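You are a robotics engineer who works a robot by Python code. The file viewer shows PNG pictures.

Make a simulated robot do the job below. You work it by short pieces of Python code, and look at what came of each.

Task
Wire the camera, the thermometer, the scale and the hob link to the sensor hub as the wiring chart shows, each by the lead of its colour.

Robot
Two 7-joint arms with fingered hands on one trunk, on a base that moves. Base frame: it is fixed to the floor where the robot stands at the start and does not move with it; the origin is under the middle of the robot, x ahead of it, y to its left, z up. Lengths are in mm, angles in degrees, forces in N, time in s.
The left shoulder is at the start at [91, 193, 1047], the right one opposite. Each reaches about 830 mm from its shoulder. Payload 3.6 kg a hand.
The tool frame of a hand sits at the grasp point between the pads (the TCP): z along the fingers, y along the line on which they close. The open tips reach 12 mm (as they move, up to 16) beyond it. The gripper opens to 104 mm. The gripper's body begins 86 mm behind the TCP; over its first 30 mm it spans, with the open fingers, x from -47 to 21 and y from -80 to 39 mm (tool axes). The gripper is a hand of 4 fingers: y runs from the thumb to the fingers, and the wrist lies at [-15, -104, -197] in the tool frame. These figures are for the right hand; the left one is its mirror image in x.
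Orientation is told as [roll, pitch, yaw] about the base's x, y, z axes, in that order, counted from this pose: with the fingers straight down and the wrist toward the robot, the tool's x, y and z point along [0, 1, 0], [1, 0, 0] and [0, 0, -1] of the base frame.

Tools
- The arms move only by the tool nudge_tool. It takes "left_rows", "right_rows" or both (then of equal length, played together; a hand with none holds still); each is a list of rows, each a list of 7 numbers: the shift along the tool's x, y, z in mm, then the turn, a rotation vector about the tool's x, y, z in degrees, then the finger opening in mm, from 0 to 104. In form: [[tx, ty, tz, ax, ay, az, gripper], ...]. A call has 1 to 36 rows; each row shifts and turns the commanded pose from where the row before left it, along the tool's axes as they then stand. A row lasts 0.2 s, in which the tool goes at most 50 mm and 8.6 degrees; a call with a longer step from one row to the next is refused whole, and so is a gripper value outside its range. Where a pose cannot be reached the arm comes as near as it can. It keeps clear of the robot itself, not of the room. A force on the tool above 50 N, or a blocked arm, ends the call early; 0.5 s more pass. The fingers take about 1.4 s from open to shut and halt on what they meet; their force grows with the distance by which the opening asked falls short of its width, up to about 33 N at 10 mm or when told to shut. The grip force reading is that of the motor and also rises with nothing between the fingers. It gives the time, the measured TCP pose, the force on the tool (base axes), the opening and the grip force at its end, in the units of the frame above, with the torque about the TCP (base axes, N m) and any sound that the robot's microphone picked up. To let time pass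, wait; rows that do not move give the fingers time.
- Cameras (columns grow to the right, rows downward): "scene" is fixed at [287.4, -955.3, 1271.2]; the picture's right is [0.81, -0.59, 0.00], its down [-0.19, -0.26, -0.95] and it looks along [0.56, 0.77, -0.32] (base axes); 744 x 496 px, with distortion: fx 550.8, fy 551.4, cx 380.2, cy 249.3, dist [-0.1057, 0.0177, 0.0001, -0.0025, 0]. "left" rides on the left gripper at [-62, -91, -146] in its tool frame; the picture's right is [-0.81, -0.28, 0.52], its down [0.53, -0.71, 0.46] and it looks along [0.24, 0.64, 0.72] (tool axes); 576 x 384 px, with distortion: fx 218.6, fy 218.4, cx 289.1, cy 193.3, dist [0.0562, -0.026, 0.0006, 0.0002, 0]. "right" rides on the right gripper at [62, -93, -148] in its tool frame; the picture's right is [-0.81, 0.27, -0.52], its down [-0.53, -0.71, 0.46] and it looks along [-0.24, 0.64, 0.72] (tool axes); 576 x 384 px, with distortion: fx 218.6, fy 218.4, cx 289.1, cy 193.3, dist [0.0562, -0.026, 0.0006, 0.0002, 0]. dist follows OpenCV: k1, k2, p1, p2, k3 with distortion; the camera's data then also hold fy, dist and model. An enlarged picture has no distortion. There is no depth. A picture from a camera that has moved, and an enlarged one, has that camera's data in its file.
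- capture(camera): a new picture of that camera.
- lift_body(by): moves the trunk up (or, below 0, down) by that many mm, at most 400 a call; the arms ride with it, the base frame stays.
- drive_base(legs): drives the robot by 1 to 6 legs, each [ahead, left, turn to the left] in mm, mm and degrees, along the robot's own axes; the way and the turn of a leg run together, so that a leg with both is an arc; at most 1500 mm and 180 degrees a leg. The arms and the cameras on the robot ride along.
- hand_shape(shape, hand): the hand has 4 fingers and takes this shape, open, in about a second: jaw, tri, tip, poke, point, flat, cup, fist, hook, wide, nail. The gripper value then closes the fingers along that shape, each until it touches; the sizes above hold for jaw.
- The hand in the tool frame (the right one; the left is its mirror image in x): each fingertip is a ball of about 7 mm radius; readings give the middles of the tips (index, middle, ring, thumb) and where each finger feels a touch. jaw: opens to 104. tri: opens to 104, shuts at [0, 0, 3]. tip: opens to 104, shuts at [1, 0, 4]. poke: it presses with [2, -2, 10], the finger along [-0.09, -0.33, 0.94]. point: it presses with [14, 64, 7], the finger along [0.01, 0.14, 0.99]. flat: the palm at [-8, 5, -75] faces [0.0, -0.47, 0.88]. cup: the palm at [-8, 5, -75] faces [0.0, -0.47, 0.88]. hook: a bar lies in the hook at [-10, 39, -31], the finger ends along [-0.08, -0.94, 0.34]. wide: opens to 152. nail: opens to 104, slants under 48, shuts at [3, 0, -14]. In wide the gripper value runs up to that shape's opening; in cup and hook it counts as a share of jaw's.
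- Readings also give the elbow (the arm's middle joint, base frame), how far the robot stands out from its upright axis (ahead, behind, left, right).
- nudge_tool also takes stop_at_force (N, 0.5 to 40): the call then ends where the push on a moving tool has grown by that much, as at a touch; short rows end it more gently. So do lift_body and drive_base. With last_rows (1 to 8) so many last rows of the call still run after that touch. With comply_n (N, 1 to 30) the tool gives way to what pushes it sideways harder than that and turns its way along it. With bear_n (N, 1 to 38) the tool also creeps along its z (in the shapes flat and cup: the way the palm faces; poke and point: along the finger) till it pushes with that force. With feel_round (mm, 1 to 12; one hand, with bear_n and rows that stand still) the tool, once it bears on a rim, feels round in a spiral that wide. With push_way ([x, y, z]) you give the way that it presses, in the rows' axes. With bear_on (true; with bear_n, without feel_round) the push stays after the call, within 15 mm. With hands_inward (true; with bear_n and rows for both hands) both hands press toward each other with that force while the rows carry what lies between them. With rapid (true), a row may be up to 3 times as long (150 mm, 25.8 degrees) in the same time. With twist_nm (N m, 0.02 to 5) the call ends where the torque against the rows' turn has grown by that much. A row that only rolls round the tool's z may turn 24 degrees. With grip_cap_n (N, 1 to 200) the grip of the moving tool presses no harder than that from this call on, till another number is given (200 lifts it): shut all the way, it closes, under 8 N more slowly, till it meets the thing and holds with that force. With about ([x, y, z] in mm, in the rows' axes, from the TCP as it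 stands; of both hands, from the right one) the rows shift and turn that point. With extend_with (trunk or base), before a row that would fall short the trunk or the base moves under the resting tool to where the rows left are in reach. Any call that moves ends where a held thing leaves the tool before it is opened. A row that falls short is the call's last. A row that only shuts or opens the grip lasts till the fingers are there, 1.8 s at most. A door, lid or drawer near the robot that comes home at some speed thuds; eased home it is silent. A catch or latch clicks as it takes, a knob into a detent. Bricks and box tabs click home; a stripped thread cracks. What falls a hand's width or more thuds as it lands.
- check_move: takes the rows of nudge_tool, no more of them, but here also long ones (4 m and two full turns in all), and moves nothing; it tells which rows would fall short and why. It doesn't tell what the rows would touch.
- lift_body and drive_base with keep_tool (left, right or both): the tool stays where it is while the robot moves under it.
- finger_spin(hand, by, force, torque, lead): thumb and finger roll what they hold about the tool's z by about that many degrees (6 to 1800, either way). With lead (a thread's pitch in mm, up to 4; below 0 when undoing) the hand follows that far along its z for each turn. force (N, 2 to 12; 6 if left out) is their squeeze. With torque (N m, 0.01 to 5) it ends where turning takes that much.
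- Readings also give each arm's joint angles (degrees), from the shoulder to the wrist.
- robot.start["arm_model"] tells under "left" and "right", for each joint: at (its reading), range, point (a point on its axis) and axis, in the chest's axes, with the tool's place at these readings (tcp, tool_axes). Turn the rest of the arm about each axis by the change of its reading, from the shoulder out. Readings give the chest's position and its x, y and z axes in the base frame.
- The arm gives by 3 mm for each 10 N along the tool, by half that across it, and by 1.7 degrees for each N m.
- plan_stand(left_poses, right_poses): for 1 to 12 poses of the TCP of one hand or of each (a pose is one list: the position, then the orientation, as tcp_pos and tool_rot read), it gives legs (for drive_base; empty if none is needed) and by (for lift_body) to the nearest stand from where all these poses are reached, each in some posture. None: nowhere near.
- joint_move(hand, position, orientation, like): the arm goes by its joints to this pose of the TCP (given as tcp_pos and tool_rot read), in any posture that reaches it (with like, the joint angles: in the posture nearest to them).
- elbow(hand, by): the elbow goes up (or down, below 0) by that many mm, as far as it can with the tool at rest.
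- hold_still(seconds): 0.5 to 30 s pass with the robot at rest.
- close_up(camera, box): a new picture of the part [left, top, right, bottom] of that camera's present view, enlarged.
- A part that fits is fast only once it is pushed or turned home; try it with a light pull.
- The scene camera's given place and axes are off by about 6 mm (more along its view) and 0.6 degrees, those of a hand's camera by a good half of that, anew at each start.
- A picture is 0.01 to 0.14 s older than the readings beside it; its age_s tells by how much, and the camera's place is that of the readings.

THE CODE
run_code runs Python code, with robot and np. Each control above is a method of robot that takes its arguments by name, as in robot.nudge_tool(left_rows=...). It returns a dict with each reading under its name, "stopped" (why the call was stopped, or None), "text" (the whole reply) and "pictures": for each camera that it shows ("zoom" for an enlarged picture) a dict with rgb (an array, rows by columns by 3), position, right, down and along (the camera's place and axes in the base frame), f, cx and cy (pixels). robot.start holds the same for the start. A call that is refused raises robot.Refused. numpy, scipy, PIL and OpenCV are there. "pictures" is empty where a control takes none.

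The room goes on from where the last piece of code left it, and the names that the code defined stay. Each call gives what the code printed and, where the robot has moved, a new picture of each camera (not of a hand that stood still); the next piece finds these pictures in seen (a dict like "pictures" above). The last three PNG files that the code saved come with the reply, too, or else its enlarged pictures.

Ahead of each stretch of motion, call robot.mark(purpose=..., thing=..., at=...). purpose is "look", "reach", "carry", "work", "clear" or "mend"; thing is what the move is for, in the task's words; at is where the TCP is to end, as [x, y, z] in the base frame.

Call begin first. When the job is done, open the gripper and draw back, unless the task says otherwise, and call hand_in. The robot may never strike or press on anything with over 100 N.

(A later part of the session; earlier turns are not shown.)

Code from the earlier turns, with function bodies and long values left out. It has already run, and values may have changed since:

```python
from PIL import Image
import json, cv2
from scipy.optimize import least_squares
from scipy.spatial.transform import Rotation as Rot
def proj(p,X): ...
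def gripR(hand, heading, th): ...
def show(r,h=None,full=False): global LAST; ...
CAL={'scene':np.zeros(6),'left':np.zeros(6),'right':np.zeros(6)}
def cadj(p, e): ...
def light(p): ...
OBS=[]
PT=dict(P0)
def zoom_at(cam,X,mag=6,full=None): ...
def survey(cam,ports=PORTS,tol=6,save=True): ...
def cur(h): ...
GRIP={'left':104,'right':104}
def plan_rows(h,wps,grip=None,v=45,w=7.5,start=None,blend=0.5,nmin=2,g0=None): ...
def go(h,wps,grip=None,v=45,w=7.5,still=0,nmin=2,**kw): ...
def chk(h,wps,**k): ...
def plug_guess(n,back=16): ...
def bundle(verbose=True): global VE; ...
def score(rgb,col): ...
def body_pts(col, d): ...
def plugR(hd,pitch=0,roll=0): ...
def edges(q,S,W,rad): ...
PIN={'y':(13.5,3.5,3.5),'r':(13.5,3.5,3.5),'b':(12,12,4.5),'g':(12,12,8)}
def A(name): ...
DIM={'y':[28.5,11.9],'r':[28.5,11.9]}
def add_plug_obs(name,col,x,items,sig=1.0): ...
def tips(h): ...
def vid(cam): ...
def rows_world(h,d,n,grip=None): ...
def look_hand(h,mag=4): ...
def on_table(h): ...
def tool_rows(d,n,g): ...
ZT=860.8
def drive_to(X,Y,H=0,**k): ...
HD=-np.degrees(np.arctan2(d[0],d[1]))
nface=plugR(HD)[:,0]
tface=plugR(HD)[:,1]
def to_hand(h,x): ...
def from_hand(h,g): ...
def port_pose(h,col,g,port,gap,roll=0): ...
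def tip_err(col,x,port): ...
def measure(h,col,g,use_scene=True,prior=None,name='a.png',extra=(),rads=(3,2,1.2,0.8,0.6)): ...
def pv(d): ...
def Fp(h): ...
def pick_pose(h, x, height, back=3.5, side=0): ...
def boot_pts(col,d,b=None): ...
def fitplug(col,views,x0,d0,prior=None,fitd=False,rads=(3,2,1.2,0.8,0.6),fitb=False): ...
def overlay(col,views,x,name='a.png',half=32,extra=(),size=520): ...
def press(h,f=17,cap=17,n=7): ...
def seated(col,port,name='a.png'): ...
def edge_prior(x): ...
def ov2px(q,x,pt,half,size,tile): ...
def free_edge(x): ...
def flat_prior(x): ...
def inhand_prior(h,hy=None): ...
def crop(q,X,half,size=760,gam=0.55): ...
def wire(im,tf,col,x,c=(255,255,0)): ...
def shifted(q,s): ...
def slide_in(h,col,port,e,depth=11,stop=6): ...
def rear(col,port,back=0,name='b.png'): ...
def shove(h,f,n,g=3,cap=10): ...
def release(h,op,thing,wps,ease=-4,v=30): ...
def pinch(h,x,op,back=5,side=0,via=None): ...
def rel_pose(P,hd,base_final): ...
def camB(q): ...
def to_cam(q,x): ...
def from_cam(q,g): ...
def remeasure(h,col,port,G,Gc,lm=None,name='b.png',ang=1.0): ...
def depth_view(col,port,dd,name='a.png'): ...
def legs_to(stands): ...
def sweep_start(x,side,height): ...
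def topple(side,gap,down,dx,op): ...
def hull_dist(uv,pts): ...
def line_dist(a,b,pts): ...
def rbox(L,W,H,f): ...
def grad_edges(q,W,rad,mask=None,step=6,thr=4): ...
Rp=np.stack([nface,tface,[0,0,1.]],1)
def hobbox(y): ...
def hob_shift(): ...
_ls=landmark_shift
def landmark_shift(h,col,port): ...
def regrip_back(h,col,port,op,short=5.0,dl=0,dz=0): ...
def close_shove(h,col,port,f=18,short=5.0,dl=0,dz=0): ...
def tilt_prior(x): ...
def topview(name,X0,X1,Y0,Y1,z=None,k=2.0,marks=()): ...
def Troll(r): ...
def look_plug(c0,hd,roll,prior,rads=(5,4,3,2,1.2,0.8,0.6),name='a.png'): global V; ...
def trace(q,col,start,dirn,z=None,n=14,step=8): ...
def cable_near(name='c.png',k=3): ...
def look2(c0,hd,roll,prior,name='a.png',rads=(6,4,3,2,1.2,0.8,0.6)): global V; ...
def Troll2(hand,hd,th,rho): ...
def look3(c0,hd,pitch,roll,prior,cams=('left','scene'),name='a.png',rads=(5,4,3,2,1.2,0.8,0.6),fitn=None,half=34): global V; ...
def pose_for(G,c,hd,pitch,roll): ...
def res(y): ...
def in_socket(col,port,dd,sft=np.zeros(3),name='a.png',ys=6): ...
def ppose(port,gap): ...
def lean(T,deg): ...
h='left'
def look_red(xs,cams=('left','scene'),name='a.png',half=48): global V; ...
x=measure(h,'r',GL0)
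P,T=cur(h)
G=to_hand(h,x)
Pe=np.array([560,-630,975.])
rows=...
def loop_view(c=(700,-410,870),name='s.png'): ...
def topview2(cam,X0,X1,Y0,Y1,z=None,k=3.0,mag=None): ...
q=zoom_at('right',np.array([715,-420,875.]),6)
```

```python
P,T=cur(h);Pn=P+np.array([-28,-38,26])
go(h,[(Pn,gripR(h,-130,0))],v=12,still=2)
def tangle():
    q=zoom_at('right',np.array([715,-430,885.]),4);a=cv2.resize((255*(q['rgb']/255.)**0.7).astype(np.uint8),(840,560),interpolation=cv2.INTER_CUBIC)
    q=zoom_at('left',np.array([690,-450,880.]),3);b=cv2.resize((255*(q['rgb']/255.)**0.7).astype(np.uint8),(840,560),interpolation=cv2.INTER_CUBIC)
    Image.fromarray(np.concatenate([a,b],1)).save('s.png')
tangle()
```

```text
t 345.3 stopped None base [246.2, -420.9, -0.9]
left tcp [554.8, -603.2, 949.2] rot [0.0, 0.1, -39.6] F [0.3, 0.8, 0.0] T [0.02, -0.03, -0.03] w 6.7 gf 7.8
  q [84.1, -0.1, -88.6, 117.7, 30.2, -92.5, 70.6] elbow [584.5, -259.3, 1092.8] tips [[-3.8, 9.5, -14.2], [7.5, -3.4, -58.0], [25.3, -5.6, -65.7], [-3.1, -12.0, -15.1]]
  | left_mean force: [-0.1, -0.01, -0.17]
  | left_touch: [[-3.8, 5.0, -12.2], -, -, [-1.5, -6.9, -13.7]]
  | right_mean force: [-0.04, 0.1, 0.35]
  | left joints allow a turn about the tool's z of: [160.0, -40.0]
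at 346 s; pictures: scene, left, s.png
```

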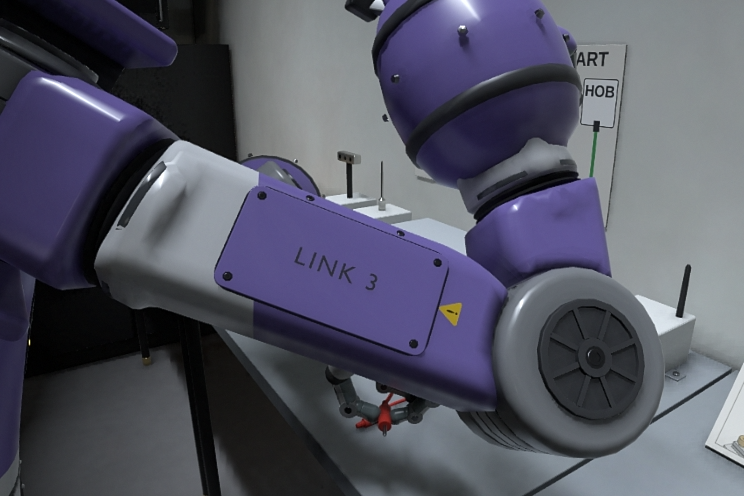

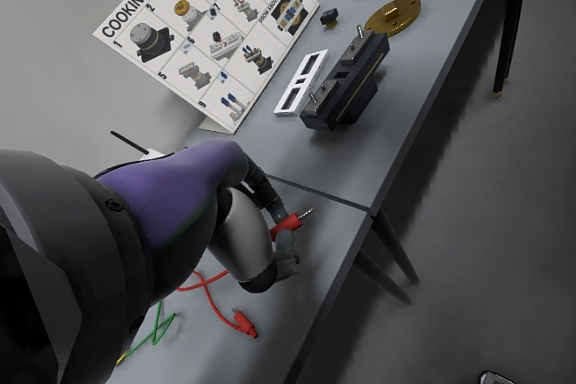

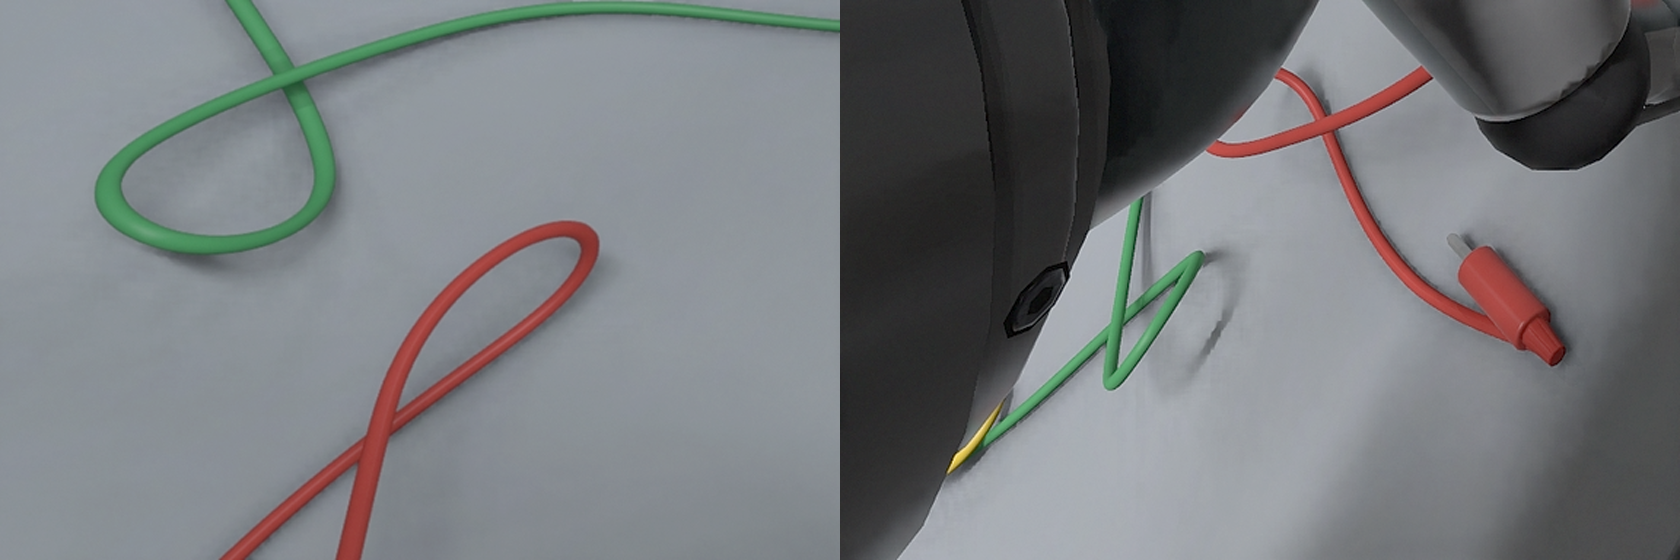

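```python
P,T=cur(h)
w1=[(np.array([585,-470,1000.]),gripR(h,-110,0)),(np.array([665,-235,1000.]),gripR(h,-75,0))]
chk(h,w1,grip=0)
x=measure(h,'r',G,use_scene=True,rads=(3,2,1.2,0.8,0.6));G=to_hand(h,x);Gc=to_cam(measure.V[0],x);print(G)
```

```text
every row is in reach
left fingertips at the last pose, as now bent (base frame): [[676.0, -237.0, 1016.0], [661.0, -228.0, 1060.0], [655.0, -212.0, 1068.0], [655.0, -241.0, 1017.0]]
plug [ 551.76 -606.02  963.31 -126.65    1.74   -0.1 ] n [(0, 0, 101), (1, 0, 72), (1, 1, 11)] sd [0.09 0.08 0.09 0.24 0.39] in hand [ -4.11  -0.57 -14.1 ]
{'c': array([ -4.11,  -0.57, -14.1 ]), 'R': array([[-1.  ,  0.05,  0.03],
       [ 0.05,  1.  , -0.  ],
       [-0.03, -0.  , -1.  ]]), 'd': array([28.5, 11.9])}
at 346 s; pictures: scene, a.png
```

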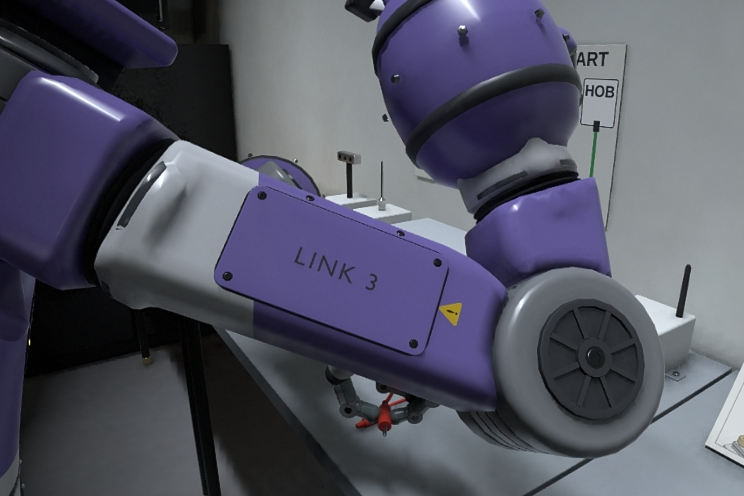

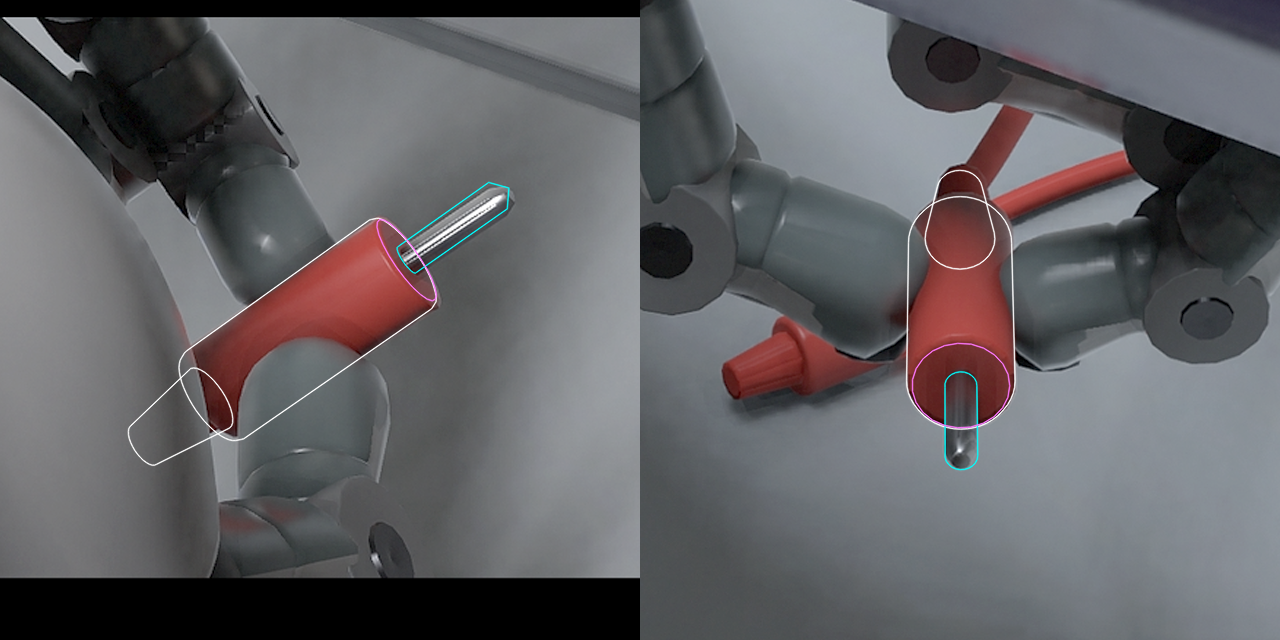

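```python
Ph,Th=port_pose(h,'r',dict(G,R=G['R']),'heat',6) if False else ppose('heat',6)
robot.mark(purpose='carry',thing='red lead',at=[float(v) for v in Ph])
go(h,w1,v=40)
drive_to(412,-215,0)
```

```text
t 348.6 stopped None base [246.2, -420.9, -0.9]
left tcp [668.1, -233.7, 1003.1] rot [-0.1, 0.0, 14.6] F [-0.8, 0.0, -0.4] T [-0.01, -0.03, -0.03] w 6.7 gf 7.7
  q [90.0, 60.5, -75.0, 140.0, 43.2, -96.2, 89.4] elbow [477.0, 29.2, 1181.6] tips [[-3.8, 9.5, -14.2], [7.5, -3.4, -58.0], [25.3, -5.6, -65.7], [-3.1, -12.0, -15.1]]
  | left_touch: [[-4.2, 4.9, -13.8], -, -, [-2.7, -7.7, -14.8]]
  | left joints allow a turn about the tool's z of: [250.0, -80.0]
t 351.4 stopped None base [411.4, -212.1, -0.7]
left tcp [829.0, -31.0, 1004.0] rot [-0.1, -0.1, 14.8] F [0.0, 0.3, -0.9] T [-0.04, 0.03, -0.03] w 6.9 gf 7.9
  q [90.0, 60.5, -75.0, 140.1, 43.1, -96.3, 89.4] elbow [638.6, 232.2, 1179.3] tips [[-3.8, 9.5, -14.2], [7.5, -3.4, -58.0], [25.3, -5.6, -65.7], [-3.6, -12.4, -15.1]]
right tcp [884.7, -407.8, 1200.3] rot [0.2, -20.1, 0.3] F [0.5, -0.3, 0.2] T [0.0, 0.02, 0.03] w 16.9 gf 0.1
  q [76.6, 35.7, -17.0, 135.3, 38.4, -115.1, 40.1] elbow [687.0, -583.4, 1111.2] tips [[3.4, 16.3, -14.2], [-7.6, -4.3, -47.3], [-24.8, -7.1, -55.3], [2.9, -16.4, -14.4]]
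  | left_touch: [[-2.8, 3.6, -13.1], -, -, [-3.2, -6.9, -14.2]]
at 351 s; pictures: scene, right, left
```

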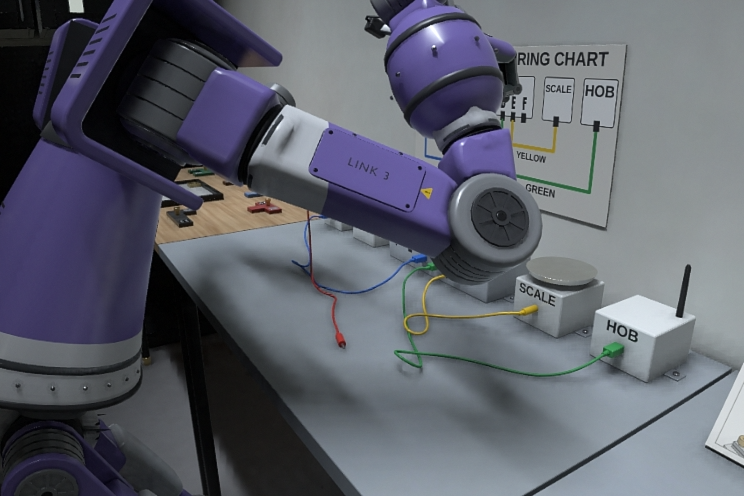

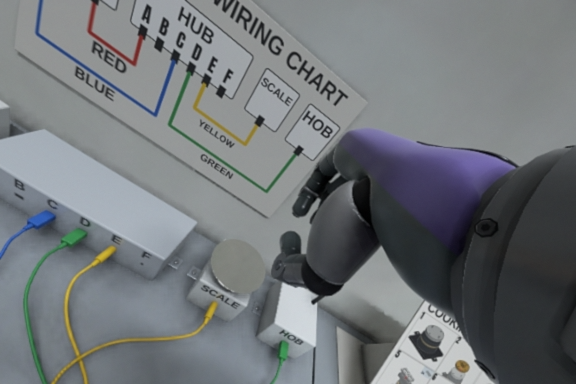

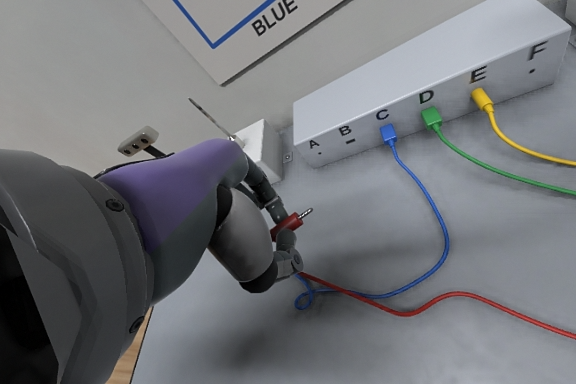

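```python
PT0={k:v.copy() for k,v in PT.items()};CAL0={k:v.copy() for k,v in CAL.items()}
print(survey('left',ports=['A','B','F']))
for o in OBS[-3:]: print(o[0],o[5],(o[3]-proj(cadj(o[2],CAL['left']),PT[o[0]]))/o[2]['f']*np.linalg.norm(PT[o[0]]-o[2]['position']))
print([ (o[0],o[5]) for o in OBS if o[1]=='left' and o[0] in('A','heat')],CAL)
robot.mark(purpose='look',thing='thermometer',at=[float(v) for v in cur('right')[0]])
show(robot.elbow(hand='right',by=140),'right')
```

```text
3
A left351.4 [0.87 0.98]
B left351.4 [0.95 0.8 ]
F left351.4 [2.42 0.32]
[('A', 'left0'), ('heat', 'left0'), ('A', 'left3.8'), ('A', 'left14.7'), ('heat', 'left14.7'), ('A', 'left52.3'), ('heat', 'left52.3'), ('A', 'left351.4')] {'scene': array([ 1.6 ,  0.97, 13.49,  0.26,  0.37,  0.14]), 'left': array([ -1.34,  -0.55, -10.16,   0.06,   0.26,  -0.14]), 'right': array([-0.12,  1.91,  1.69, -0.26, -0.33,  0.03])}
t 353.0 stopped None base [411.5, -212.0, -0.7]
right tcp [884.3, -408.0, 1200.3] rot [0.2, -20.1, 0.3] F [0.3, 0.4, -0.5] T [0.01, 0.01, 0.0] w 16.9 gf 0.1
  q [109.7, 63.3, -61.3, 135.4, 55.7, -87.8, 65.4] elbow [619.4, -676.3, 1243.8] tips [[3.4, 16.3, -14.2], [-7.6, -4.3, -47.3], [-24.8, -7.1, -55.3], [2.9, -16.4, -14.4]]
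  | left_touch: [[-3.2, 4.0, -12.8], -, -, [-2.7, -6.7, -14.3]]
at 353 s; pictures: scene, survey_left.png
```

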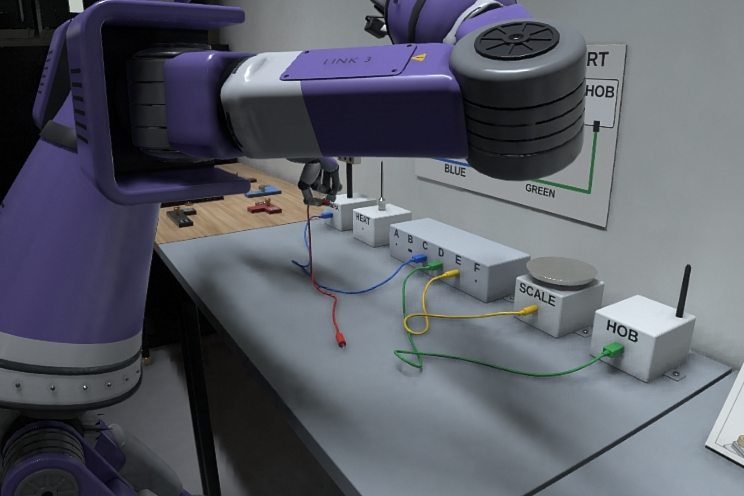

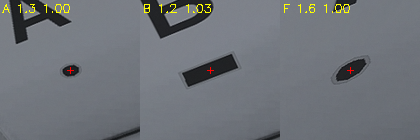

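```python
del OBS[-3:]
qheat=cadj(zoom_at('scene',PT['heat']+nface*40,6),CAL['scene']);qA=cadj(zoom_at('scene',PT['A']+nface*10,6),CAL['scene'])
im=qheat['rgb'].copy();cv2.drawMarker(im,tuple(int(v) for v in np.round(proj(qheat,PT['heat']))),(255,0,0),0,6);Image.fromarray(im).resize((1488,992),Image.LANCZOS).save('s.png')
def rpose(h,G,port,gap):
    T=gripR(h,HD,0);a=T@G['R'][:,0];ax=np.cross(a,nface);T=Rot.from_rotvec(ax/np.linalg.norm(ax)*np.arcsin(np.linalg.norm(ax))).as_matrix()@T
    return PT[port]-nface*(G['d'][0]/2+14+gap)-T@G['c'],T
Ph,Th=rpose(h,G,'heat',16)
wp=[(np.array([895,60,950.]),gripR(h,-28,0)),(Ph-nface*16+[0,0,12],Th),(Ph,Th)]
chk(h,wp+[(Ph+nface*30,Th)],grip=0)
```

```text
every row is in reach
left fingertips at the last pose, as now bent (base frame): [[1006.0, 117.0, 895.0], [994.0, 107.0, 939.0], [977.0, 107.0, 948.0], [1003.0, 96.0, 896.0]]
at 353 s; pictures: scene, s.png
```

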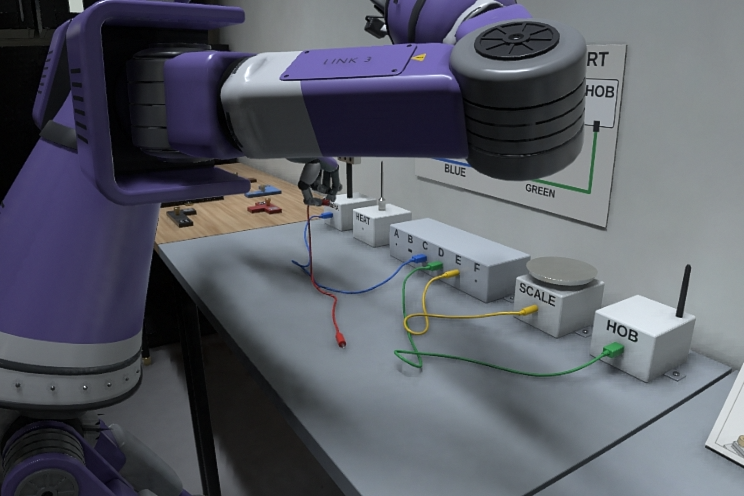

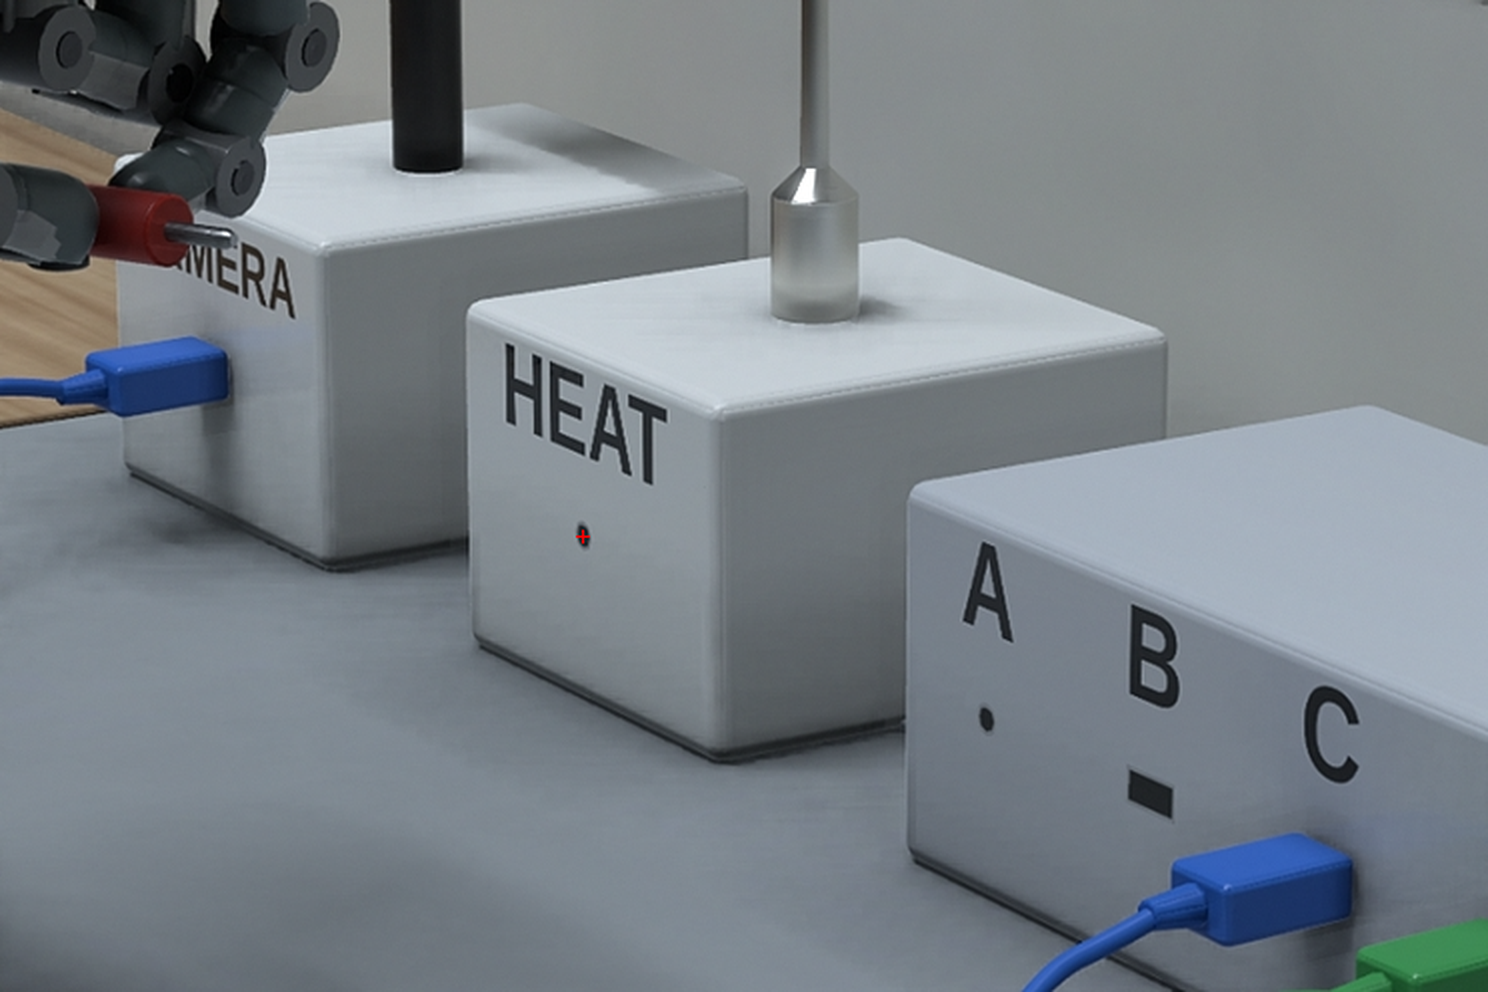

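```python
robot.mark(purpose='carry',thing='red lead',at=[float(v) for v in Ph])
go(h,wp,v=32,still=1)
def box_pts(port,D=110.2,Wd=100,Hh=74.2,off=0):
    c=PT[port]+nface*D/2+tface*off;c[2]=ZT+Hh/2;return c+rbox(D,Wd,Hh,4.0)@Rp.T
BOX={'heat':box_pts('heat')}
def box_shift(name,mask=None,rads=(10,6,4,3),cen=None):
    B=BOX[name];qb=cadj(zoom_at('left',PT[name]+pv([12,0,22]) if cen is None else cen,2.4),CAL['left']);s_=np.zeros(3)
    for rad in rads:
        pH=grad_edges(shifted(qb,Rp@s_),B,rad,thr=5,mask=mask)
        s_=least_squares(lambda z:np.r_[hull_dist(proj(shifted(qb,Rp@z),B),pH),z/2],s_,loss='cauchy',f_scale=0.5).x
    im=qb['rgb'].copy();cv2.polylines(im,[cv2.convexHull(np.round(proj(shifted(qb,Rp@s_),B)*8).astype(np.int32))],True,(255,255,0),1,cv2.LINE_AA,3)
    for p_ in pH: cv2.circle(im,tuple(np.round(p_*8).astype(int)),8,(255,0,0),-1,cv2.LINE_AA,3)
    Image.fromarray(im).resize((1008,672),Image.LANCZOS).save('c.png');print('camera shift',s_,len(pH));return Rp@s_
def landmark_shift(h,col,port): return (hob_shift() if port=='hob' else box_shift(port)) if col=='box' else _ls(h,col,port)
x,e=remeasure(h,'r','heat',G,Gc,lm=('box','heat'))
```

```text
t 355.8 stopped None base [411.5, -212.0, -0.7]
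left tcp [971.3, 110.0, 883.2] rot [2.1, -0.1, 83.2] F [-1.6, 0.3, -0.8] T [-0.02, 0.04, -0.01] w 7.1 gf 7.5
  q [84.7, 39.5, -74.6, 75.9, 38.8, -102.4, 116.7] elbow [702.6, 152.8, 1123.2] tips [[-3.8, 9.5, -14.2], [8.0, -3.1, -59.0], [25.3, -5.6, -65.7], [-3.6, -12.4, -15.1]]
  | left_touch: [[-2.8, 3.5, -12.4], -, -, [-3.2, -7.3, -14.3]]
  | left joints allow a turn about the tool's z of: [170.0, -50.0]
camera shift [ 1.77  1.68 -0.35] 98
tip err [-15.02   0.91  -0.8   -0.28  -0.3    0.26] | hand cam [-15.87   1.3   -0.74  -0.3   -0.05   0.26] | by TCP [-15.44  -0.94   1.12   0.07  -0.34   0.21] [(0, 0, 21), (0, 1, 13)]
at 356 s; pictures: scene, left, c.png, b.png
```

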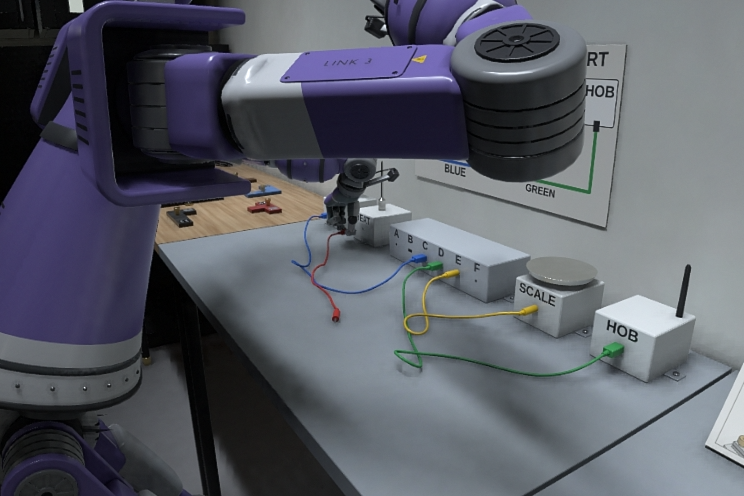

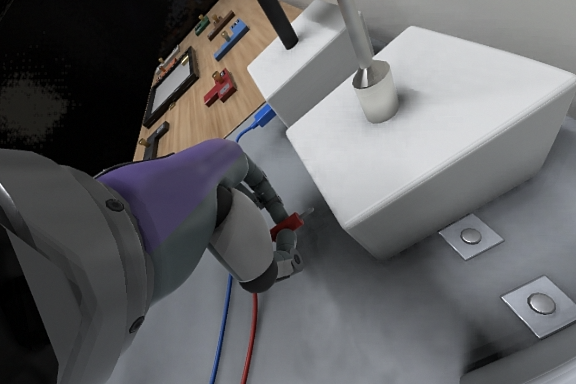

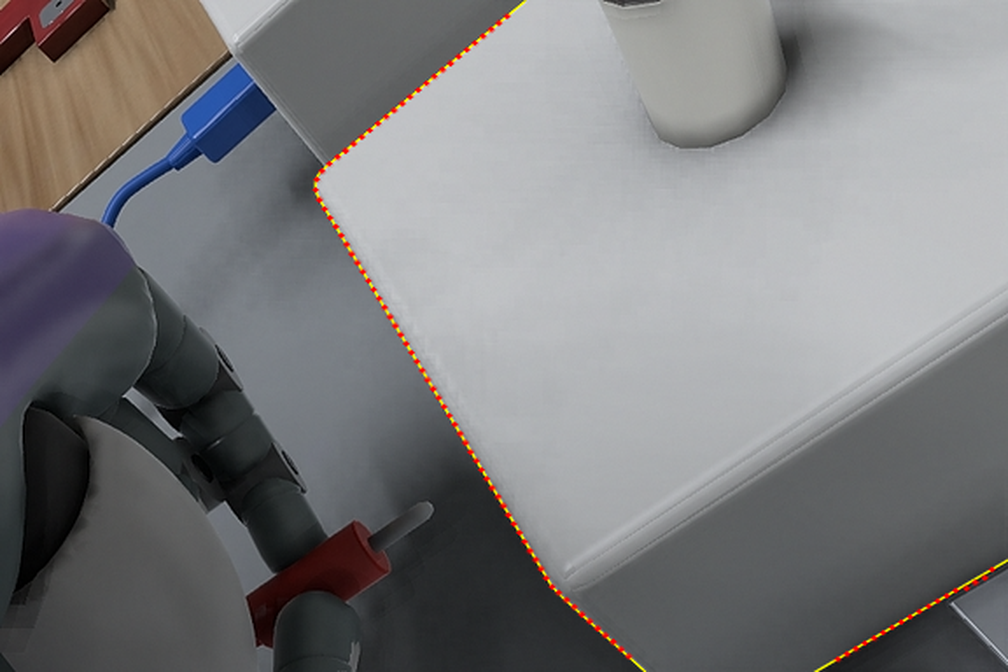

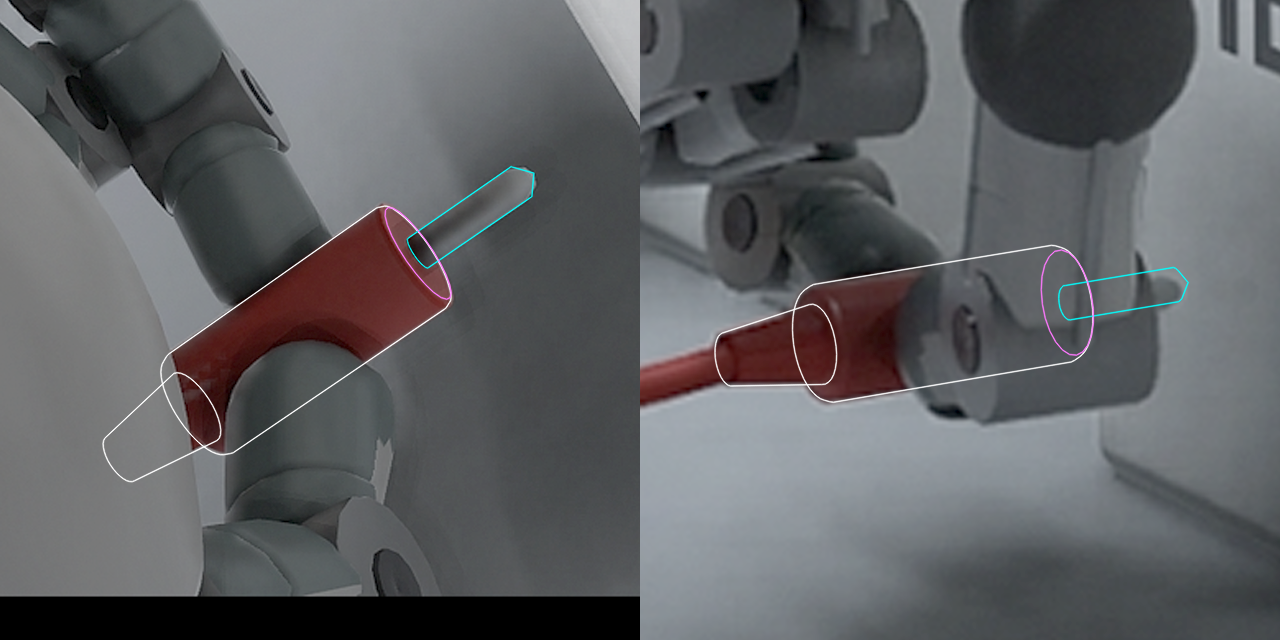

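```python
rows=rows_world(h,pv([7,-0.7,0.8]),1)+rows_world(h,pv([3.5,-0.3,0.4]),1)+rows_world(h,pv([1.5,0,0]),1)+[[0]*7]
show(robot.nudge_tool(left_rows=rows),h)
x,e=remeasure(h,'r','heat',G,Gc,lm=('box','heat'))
q=remeasure.V[1];a,tf=crop(q,PT['heat']-nface*6,14,700,0.6);cv2.drawMarker(a,tuple(int(v) for v in tf(PT['heat'])[0]),(255,0,255),0,8)
for d_ in(3,6,9,12): cv2.circle(a,tuple(int(v) for v in tf(PT['heat']-nface*d_)[0]),2,(0,255,255),-1)
Image.fromarray(a).save('s.png')
```

```text
t 357.4 stopped None base [411.5, -212.0, -0.7]
left tcp [982.5, 110.6, 883.2] rot [2.0, -0.2, 83.2] F [0.0, 0.4, 0.3] T [0.01, 0.02, -0.02] w 7.1 gf 7.9
  q [85.4, 37.4, -74.5, 71.9, 38.3, -101.2, 115.1] elbow [708.3, 142.7, 1123.3] tips [[-3.8, 9.5, -14.2], [8.0, -3.1, -59.0], [25.3, -5.6, -65.7], [-3.6, -12.4, -15.1]]
  | left_touch: [[-2.7, 3.4, -12.4], -, -, [-3.4, -6.9, -14.5]]
  | left joints allow a turn about the tool's z of: [170.0, -40.0]
camera shift [ 1.44  0.41 -1.04] 102
tip err [-3.14 -0.17 -0.98 -0.35 -0.51  0.17] | hand cam [-4.31  0.17 -1.53 -0.36 -0.07  0.17] | by TCP [-4.33  0.4   1.18  0.07 -0.24  0.3 ] [(0, 0, 22), (0, 1, 13)]
at 358 s; pictures: scene, left, c.png, b.png, s.png
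```

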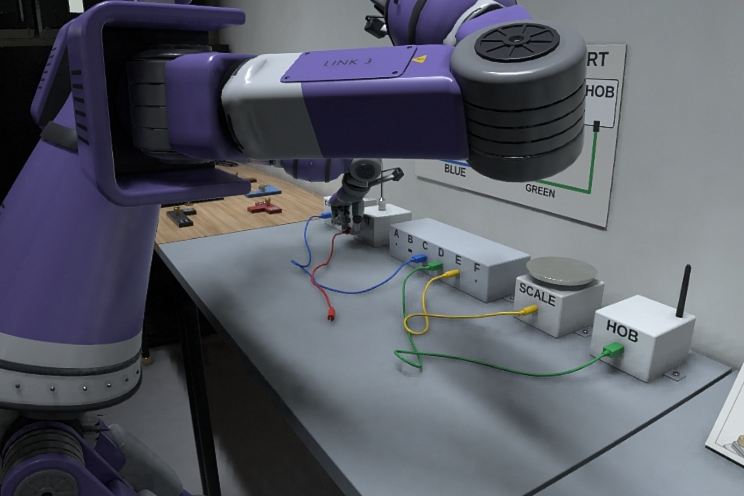

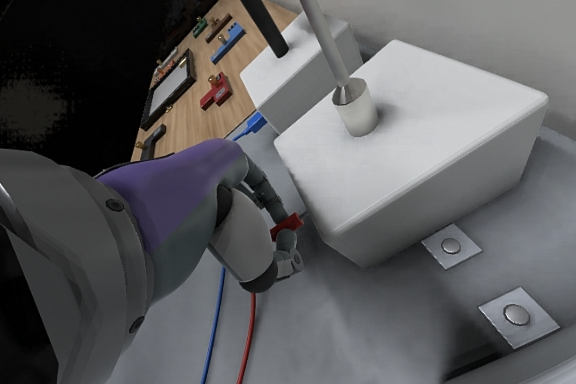

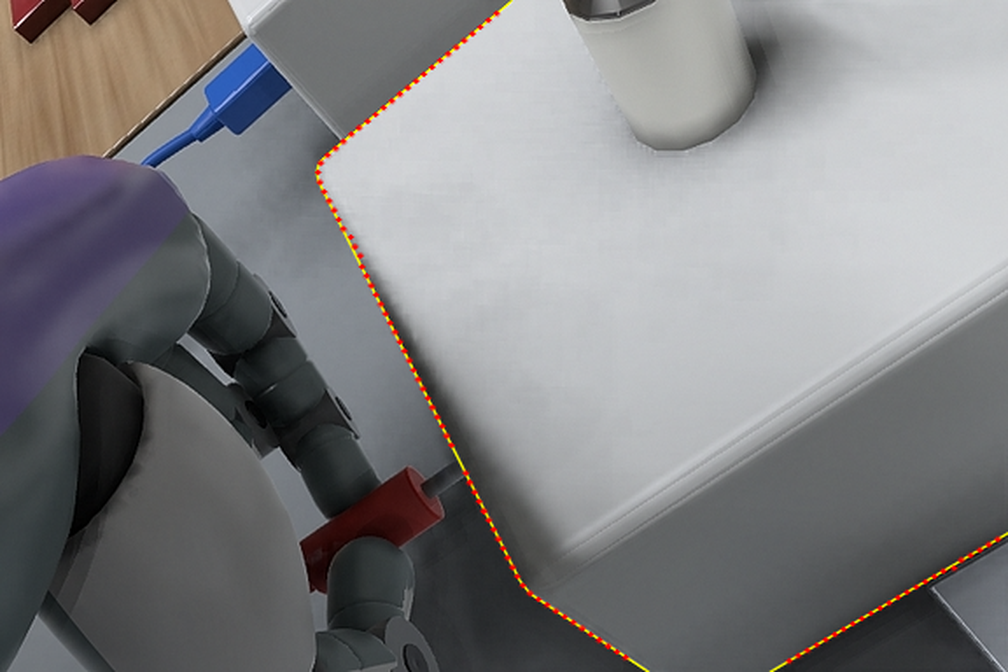

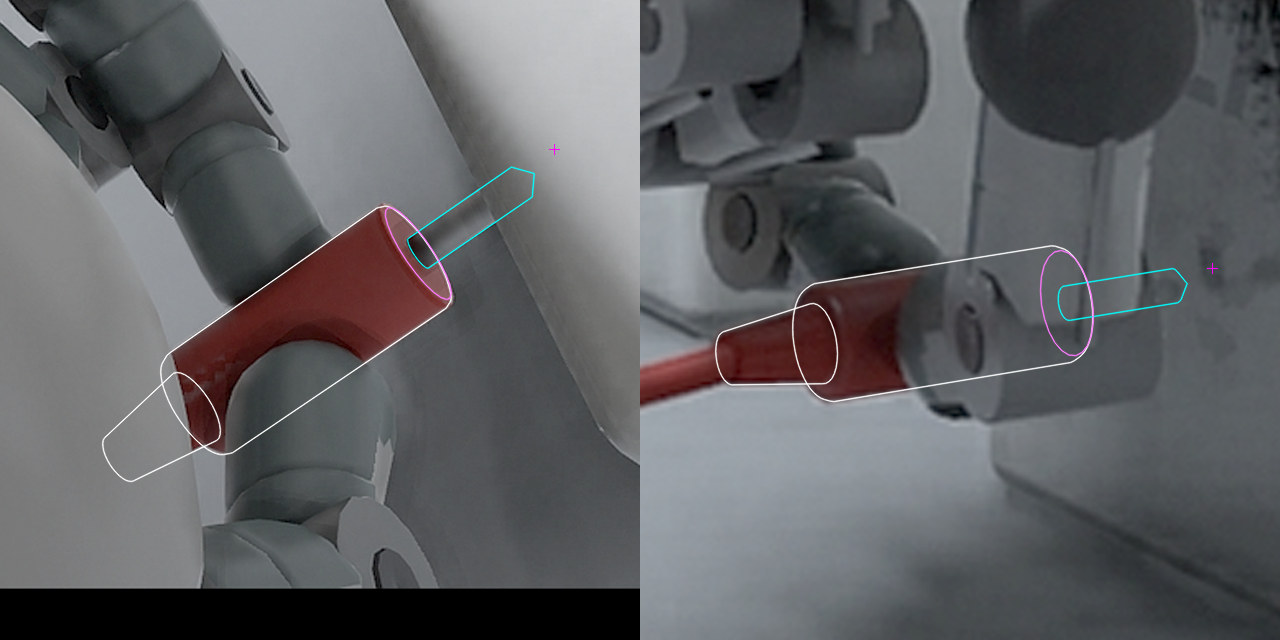

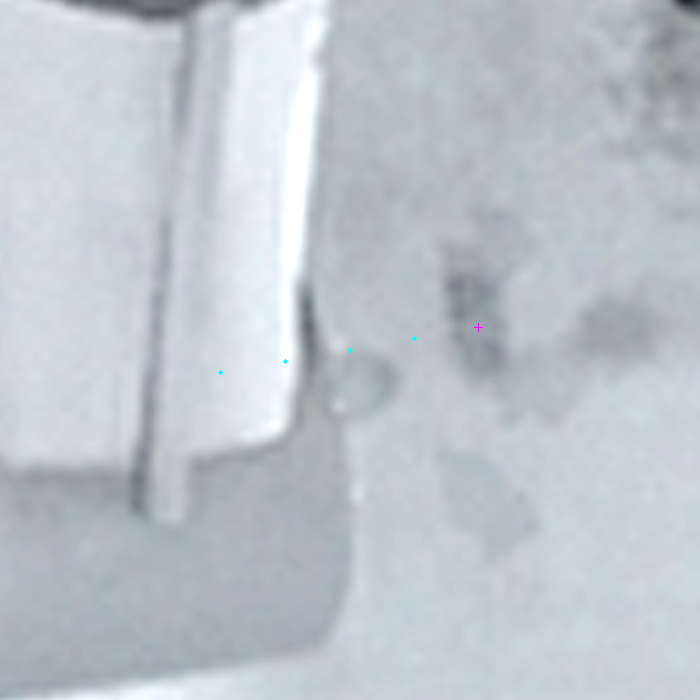

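```python
d=slide_in(h,'r','heat',np.array([-3.8,0,-1.6]),depth=10,stop=6)
x,e=remeasure(h,'r','heat',G,Gc,lm=('box','heat'),ang=2)
```

```text
t 361.1 stopped stopped in row 9 (left hand): the force on the tool changed by as much as was asked; the commanded pose now lies on the row's line, as far along as the tool got base [411.5, -212.0, -0.7]
left tcp [997.1, 108.2, 885.7] rot [1.9, -0.2, 83.2] F [-2.8, 0.2, -0.1] T [-0.03, -0.05, 0.0] w 6.8 gf 7.8
  q [86.5, 35.0, -74.3, 67.3, 37.7, -100.0, 113.1] elbow [721.0, 129.2, 1126.2] tips [[-3.8, 9.5, -14.2], [8.0, -3.1, -59.0], [25.3, -5.6, -65.7], [-2.0, -13.4, -14.5]]
  | left_touch: [[-2.6, 3.7, -13.0], -, -, [-2.2, -6.8, -14.3]]
  | left joints allow a turn about the tool's z of: [160.0, -40.0]
  | stopped in row 9 (left hand): the force on the tool changed by as much as was asked; the commanded pose now lies on the row's line, as far along as the tool got
depth by travel 10.930047840120217 F [-2.81  0.01 -0.1 ]
camera shift [1.31 0.52 0.21] 103
tip err [ 8.64 -0.34  0.72 -0.18 -1.93  0.23] | hand cam [ 8.13 -0.25  0.93 -0.19 -0.43  0.23] | by TCP [10.37 -0.99  3.74  0.07 -0.14  0.3 ] [(0, 0, 21), (0, 1, 13)]
at 361 s; pictures: scene, left, c.png, b.png
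```

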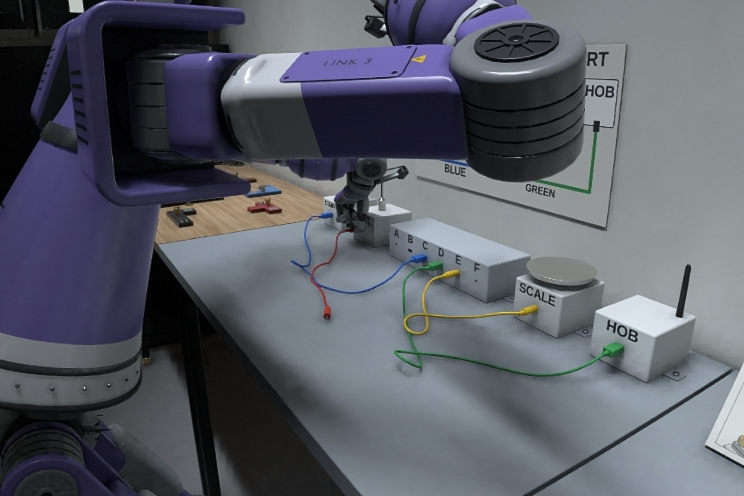

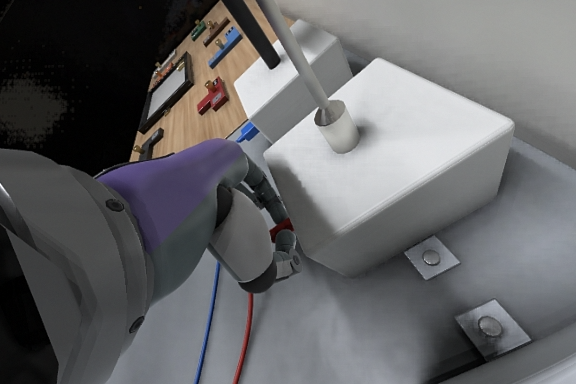

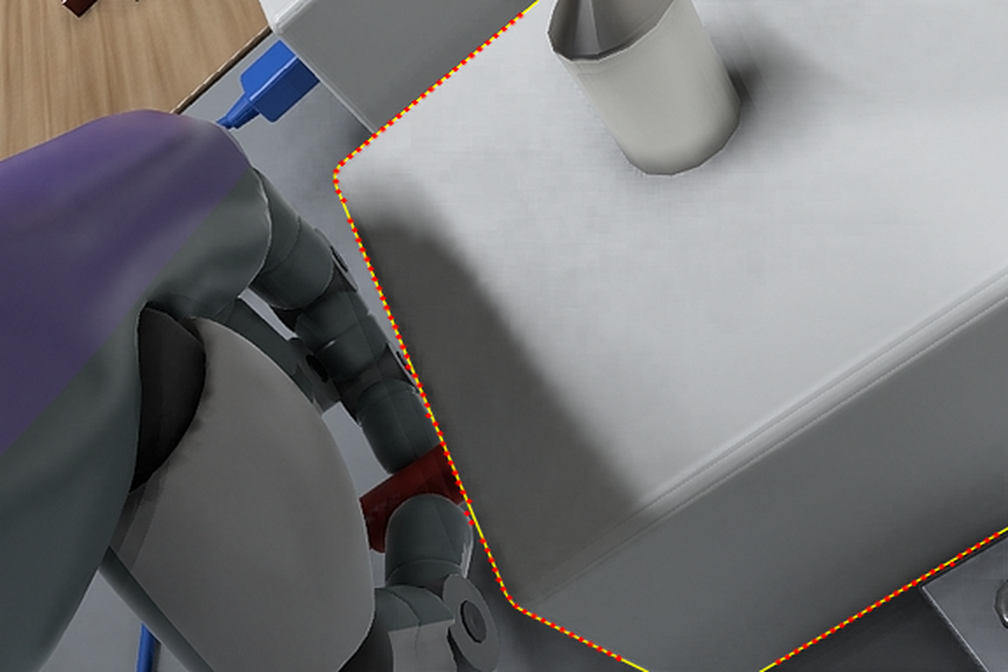

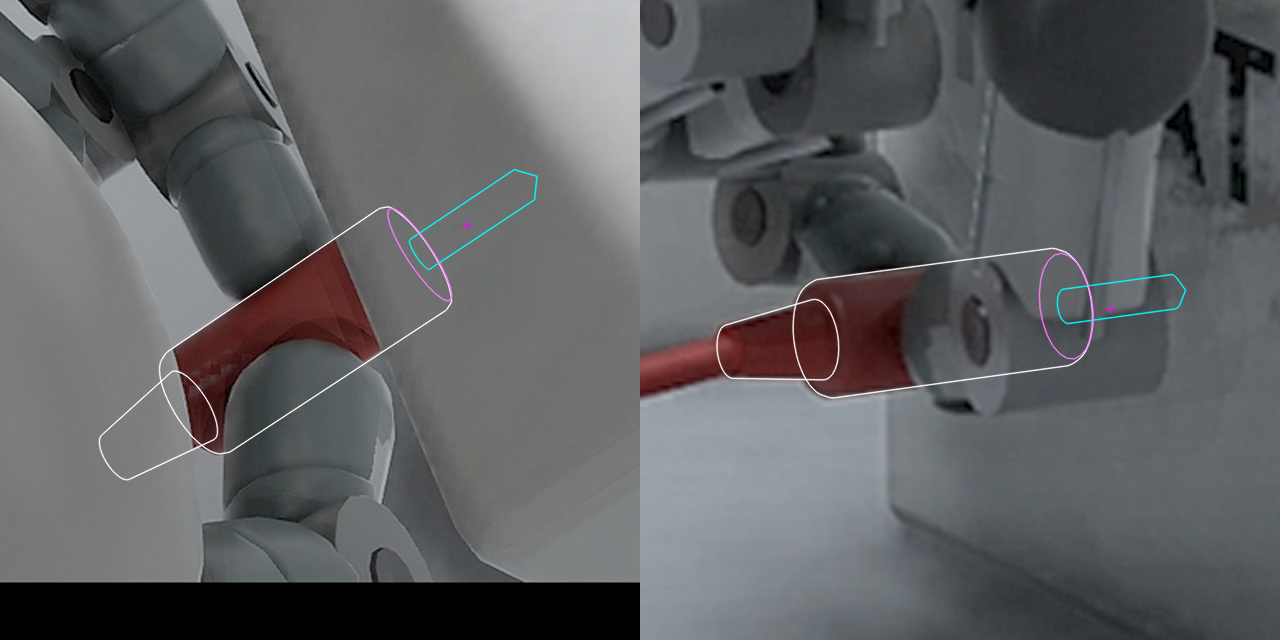

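```python
def in_socket(col,port,dd,sft=np.zeros(3),name='a.png',ys=3):
    L=DIM[col][0];c=PT[port]-nface*(L/2+PIN[col][0]-dd);q=shifted(cadj(zoom_at(h,c,5),CAL[h]),sft);qs=cadj(zoom_at('scene',c,6),CAL['scene'])
    y=fitplug(col,[q],np.r_[c,HD,0,0],DIM[col],prior=lambda y:[(y[2]-c[2])/0.2,(y[3]-HD)/ys,y[4]/1,y[5]/0.5],rads=(4,3,2,1.2,0.8,0.6))
    ims=[]
    for v_ in(q,qs):
        a,tf=crop(v_,c-nface*8,30,640,0.7)
        for W in(body_pts(col,y[6:]),boot_pts(col,y[6:])): cv2.polylines(a,[cv2.convexHull(np.round(tf(y[:3]+W@plugR(*y[3:6]).T)*8).astype(np.int32))],True,(255,255,0),1,cv2.LINE_AA,3)
        for t_ in tips(h)[[0,3]]: cv2.drawMarker(a,tuple(int(v) for v in tf(t_)[0]),(0,255,255),0,10)
        ims.append(a)
    Image.fromarray(np.concatenate(ims,1)).save(name)
    print(port,'in socket',tip_err(col,y,port),'by TCP',to_hand(h,y)['c'],'tips rel. plug',np.round((tips(h)[[0,3]]-y[:3])@Rp,1).tolist(),fitplug.n);return y
P,T=cur(h);Tb=gripR(h,HD,0);Pb=P+pv([-20.6,0.8,-0.8])
robot.mark(purpose='work',thing='red lead',at=[float(v) for v in Pb+nface*7])
P1=P+pv([-0.5,0,0]);rows=rows_world(h,pv([-1.0,0,0]),1)+[[0,0,0,0,0,0,17]]+plan_rows(h,[(Pb,Tb)],start=(P1,T),v=9,grip=17)+[[0,0,0,0,0,0,17]];GRIP[h]=17
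show(robot.nudge_tool(left_rows=rows),h)
sft=box_shift('heat');y=in_socket('r','heat',8.5,sft)
```

```text
t 363.3 stopped None base [411.5, -212.0, -0.7]
left tcp [975.1, 109.4, 884.6] rot [-0.3, 0.1, 86.2] F [0.0, 0.8, 0.0] T [0.01, -0.03, 0.02] w 17.5 gf 0.0
  q [83.9, 38.8, -72.7, 75.3, 37.8, -102.8, 119.3] elbow [701.0, 149.4, 1122.1] tips [[-3.8, 16.3, -14.4], [8.9, -3.9, -47.4], [24.3, -7.0, -56.1], [-1.3, -16.1, -14.7]]
  | left joints allow a turn about the tool's z of: [180.0, -50.0]
camera shift [ 1.42  1.09 -0.65] 100
heat in socket [6.64 0.03 0.08 2.05 0.47 0.  ] by TCP [-22.91  -0.56 -10.98] tips rel. plug [[-19.2, 16.8, 3.3], [-21.6, -15.6, 3.6]] [(0, 0, 132), (0, 1, 26)]
at 363 s; pictures: scene, left, c.png, a.png
```

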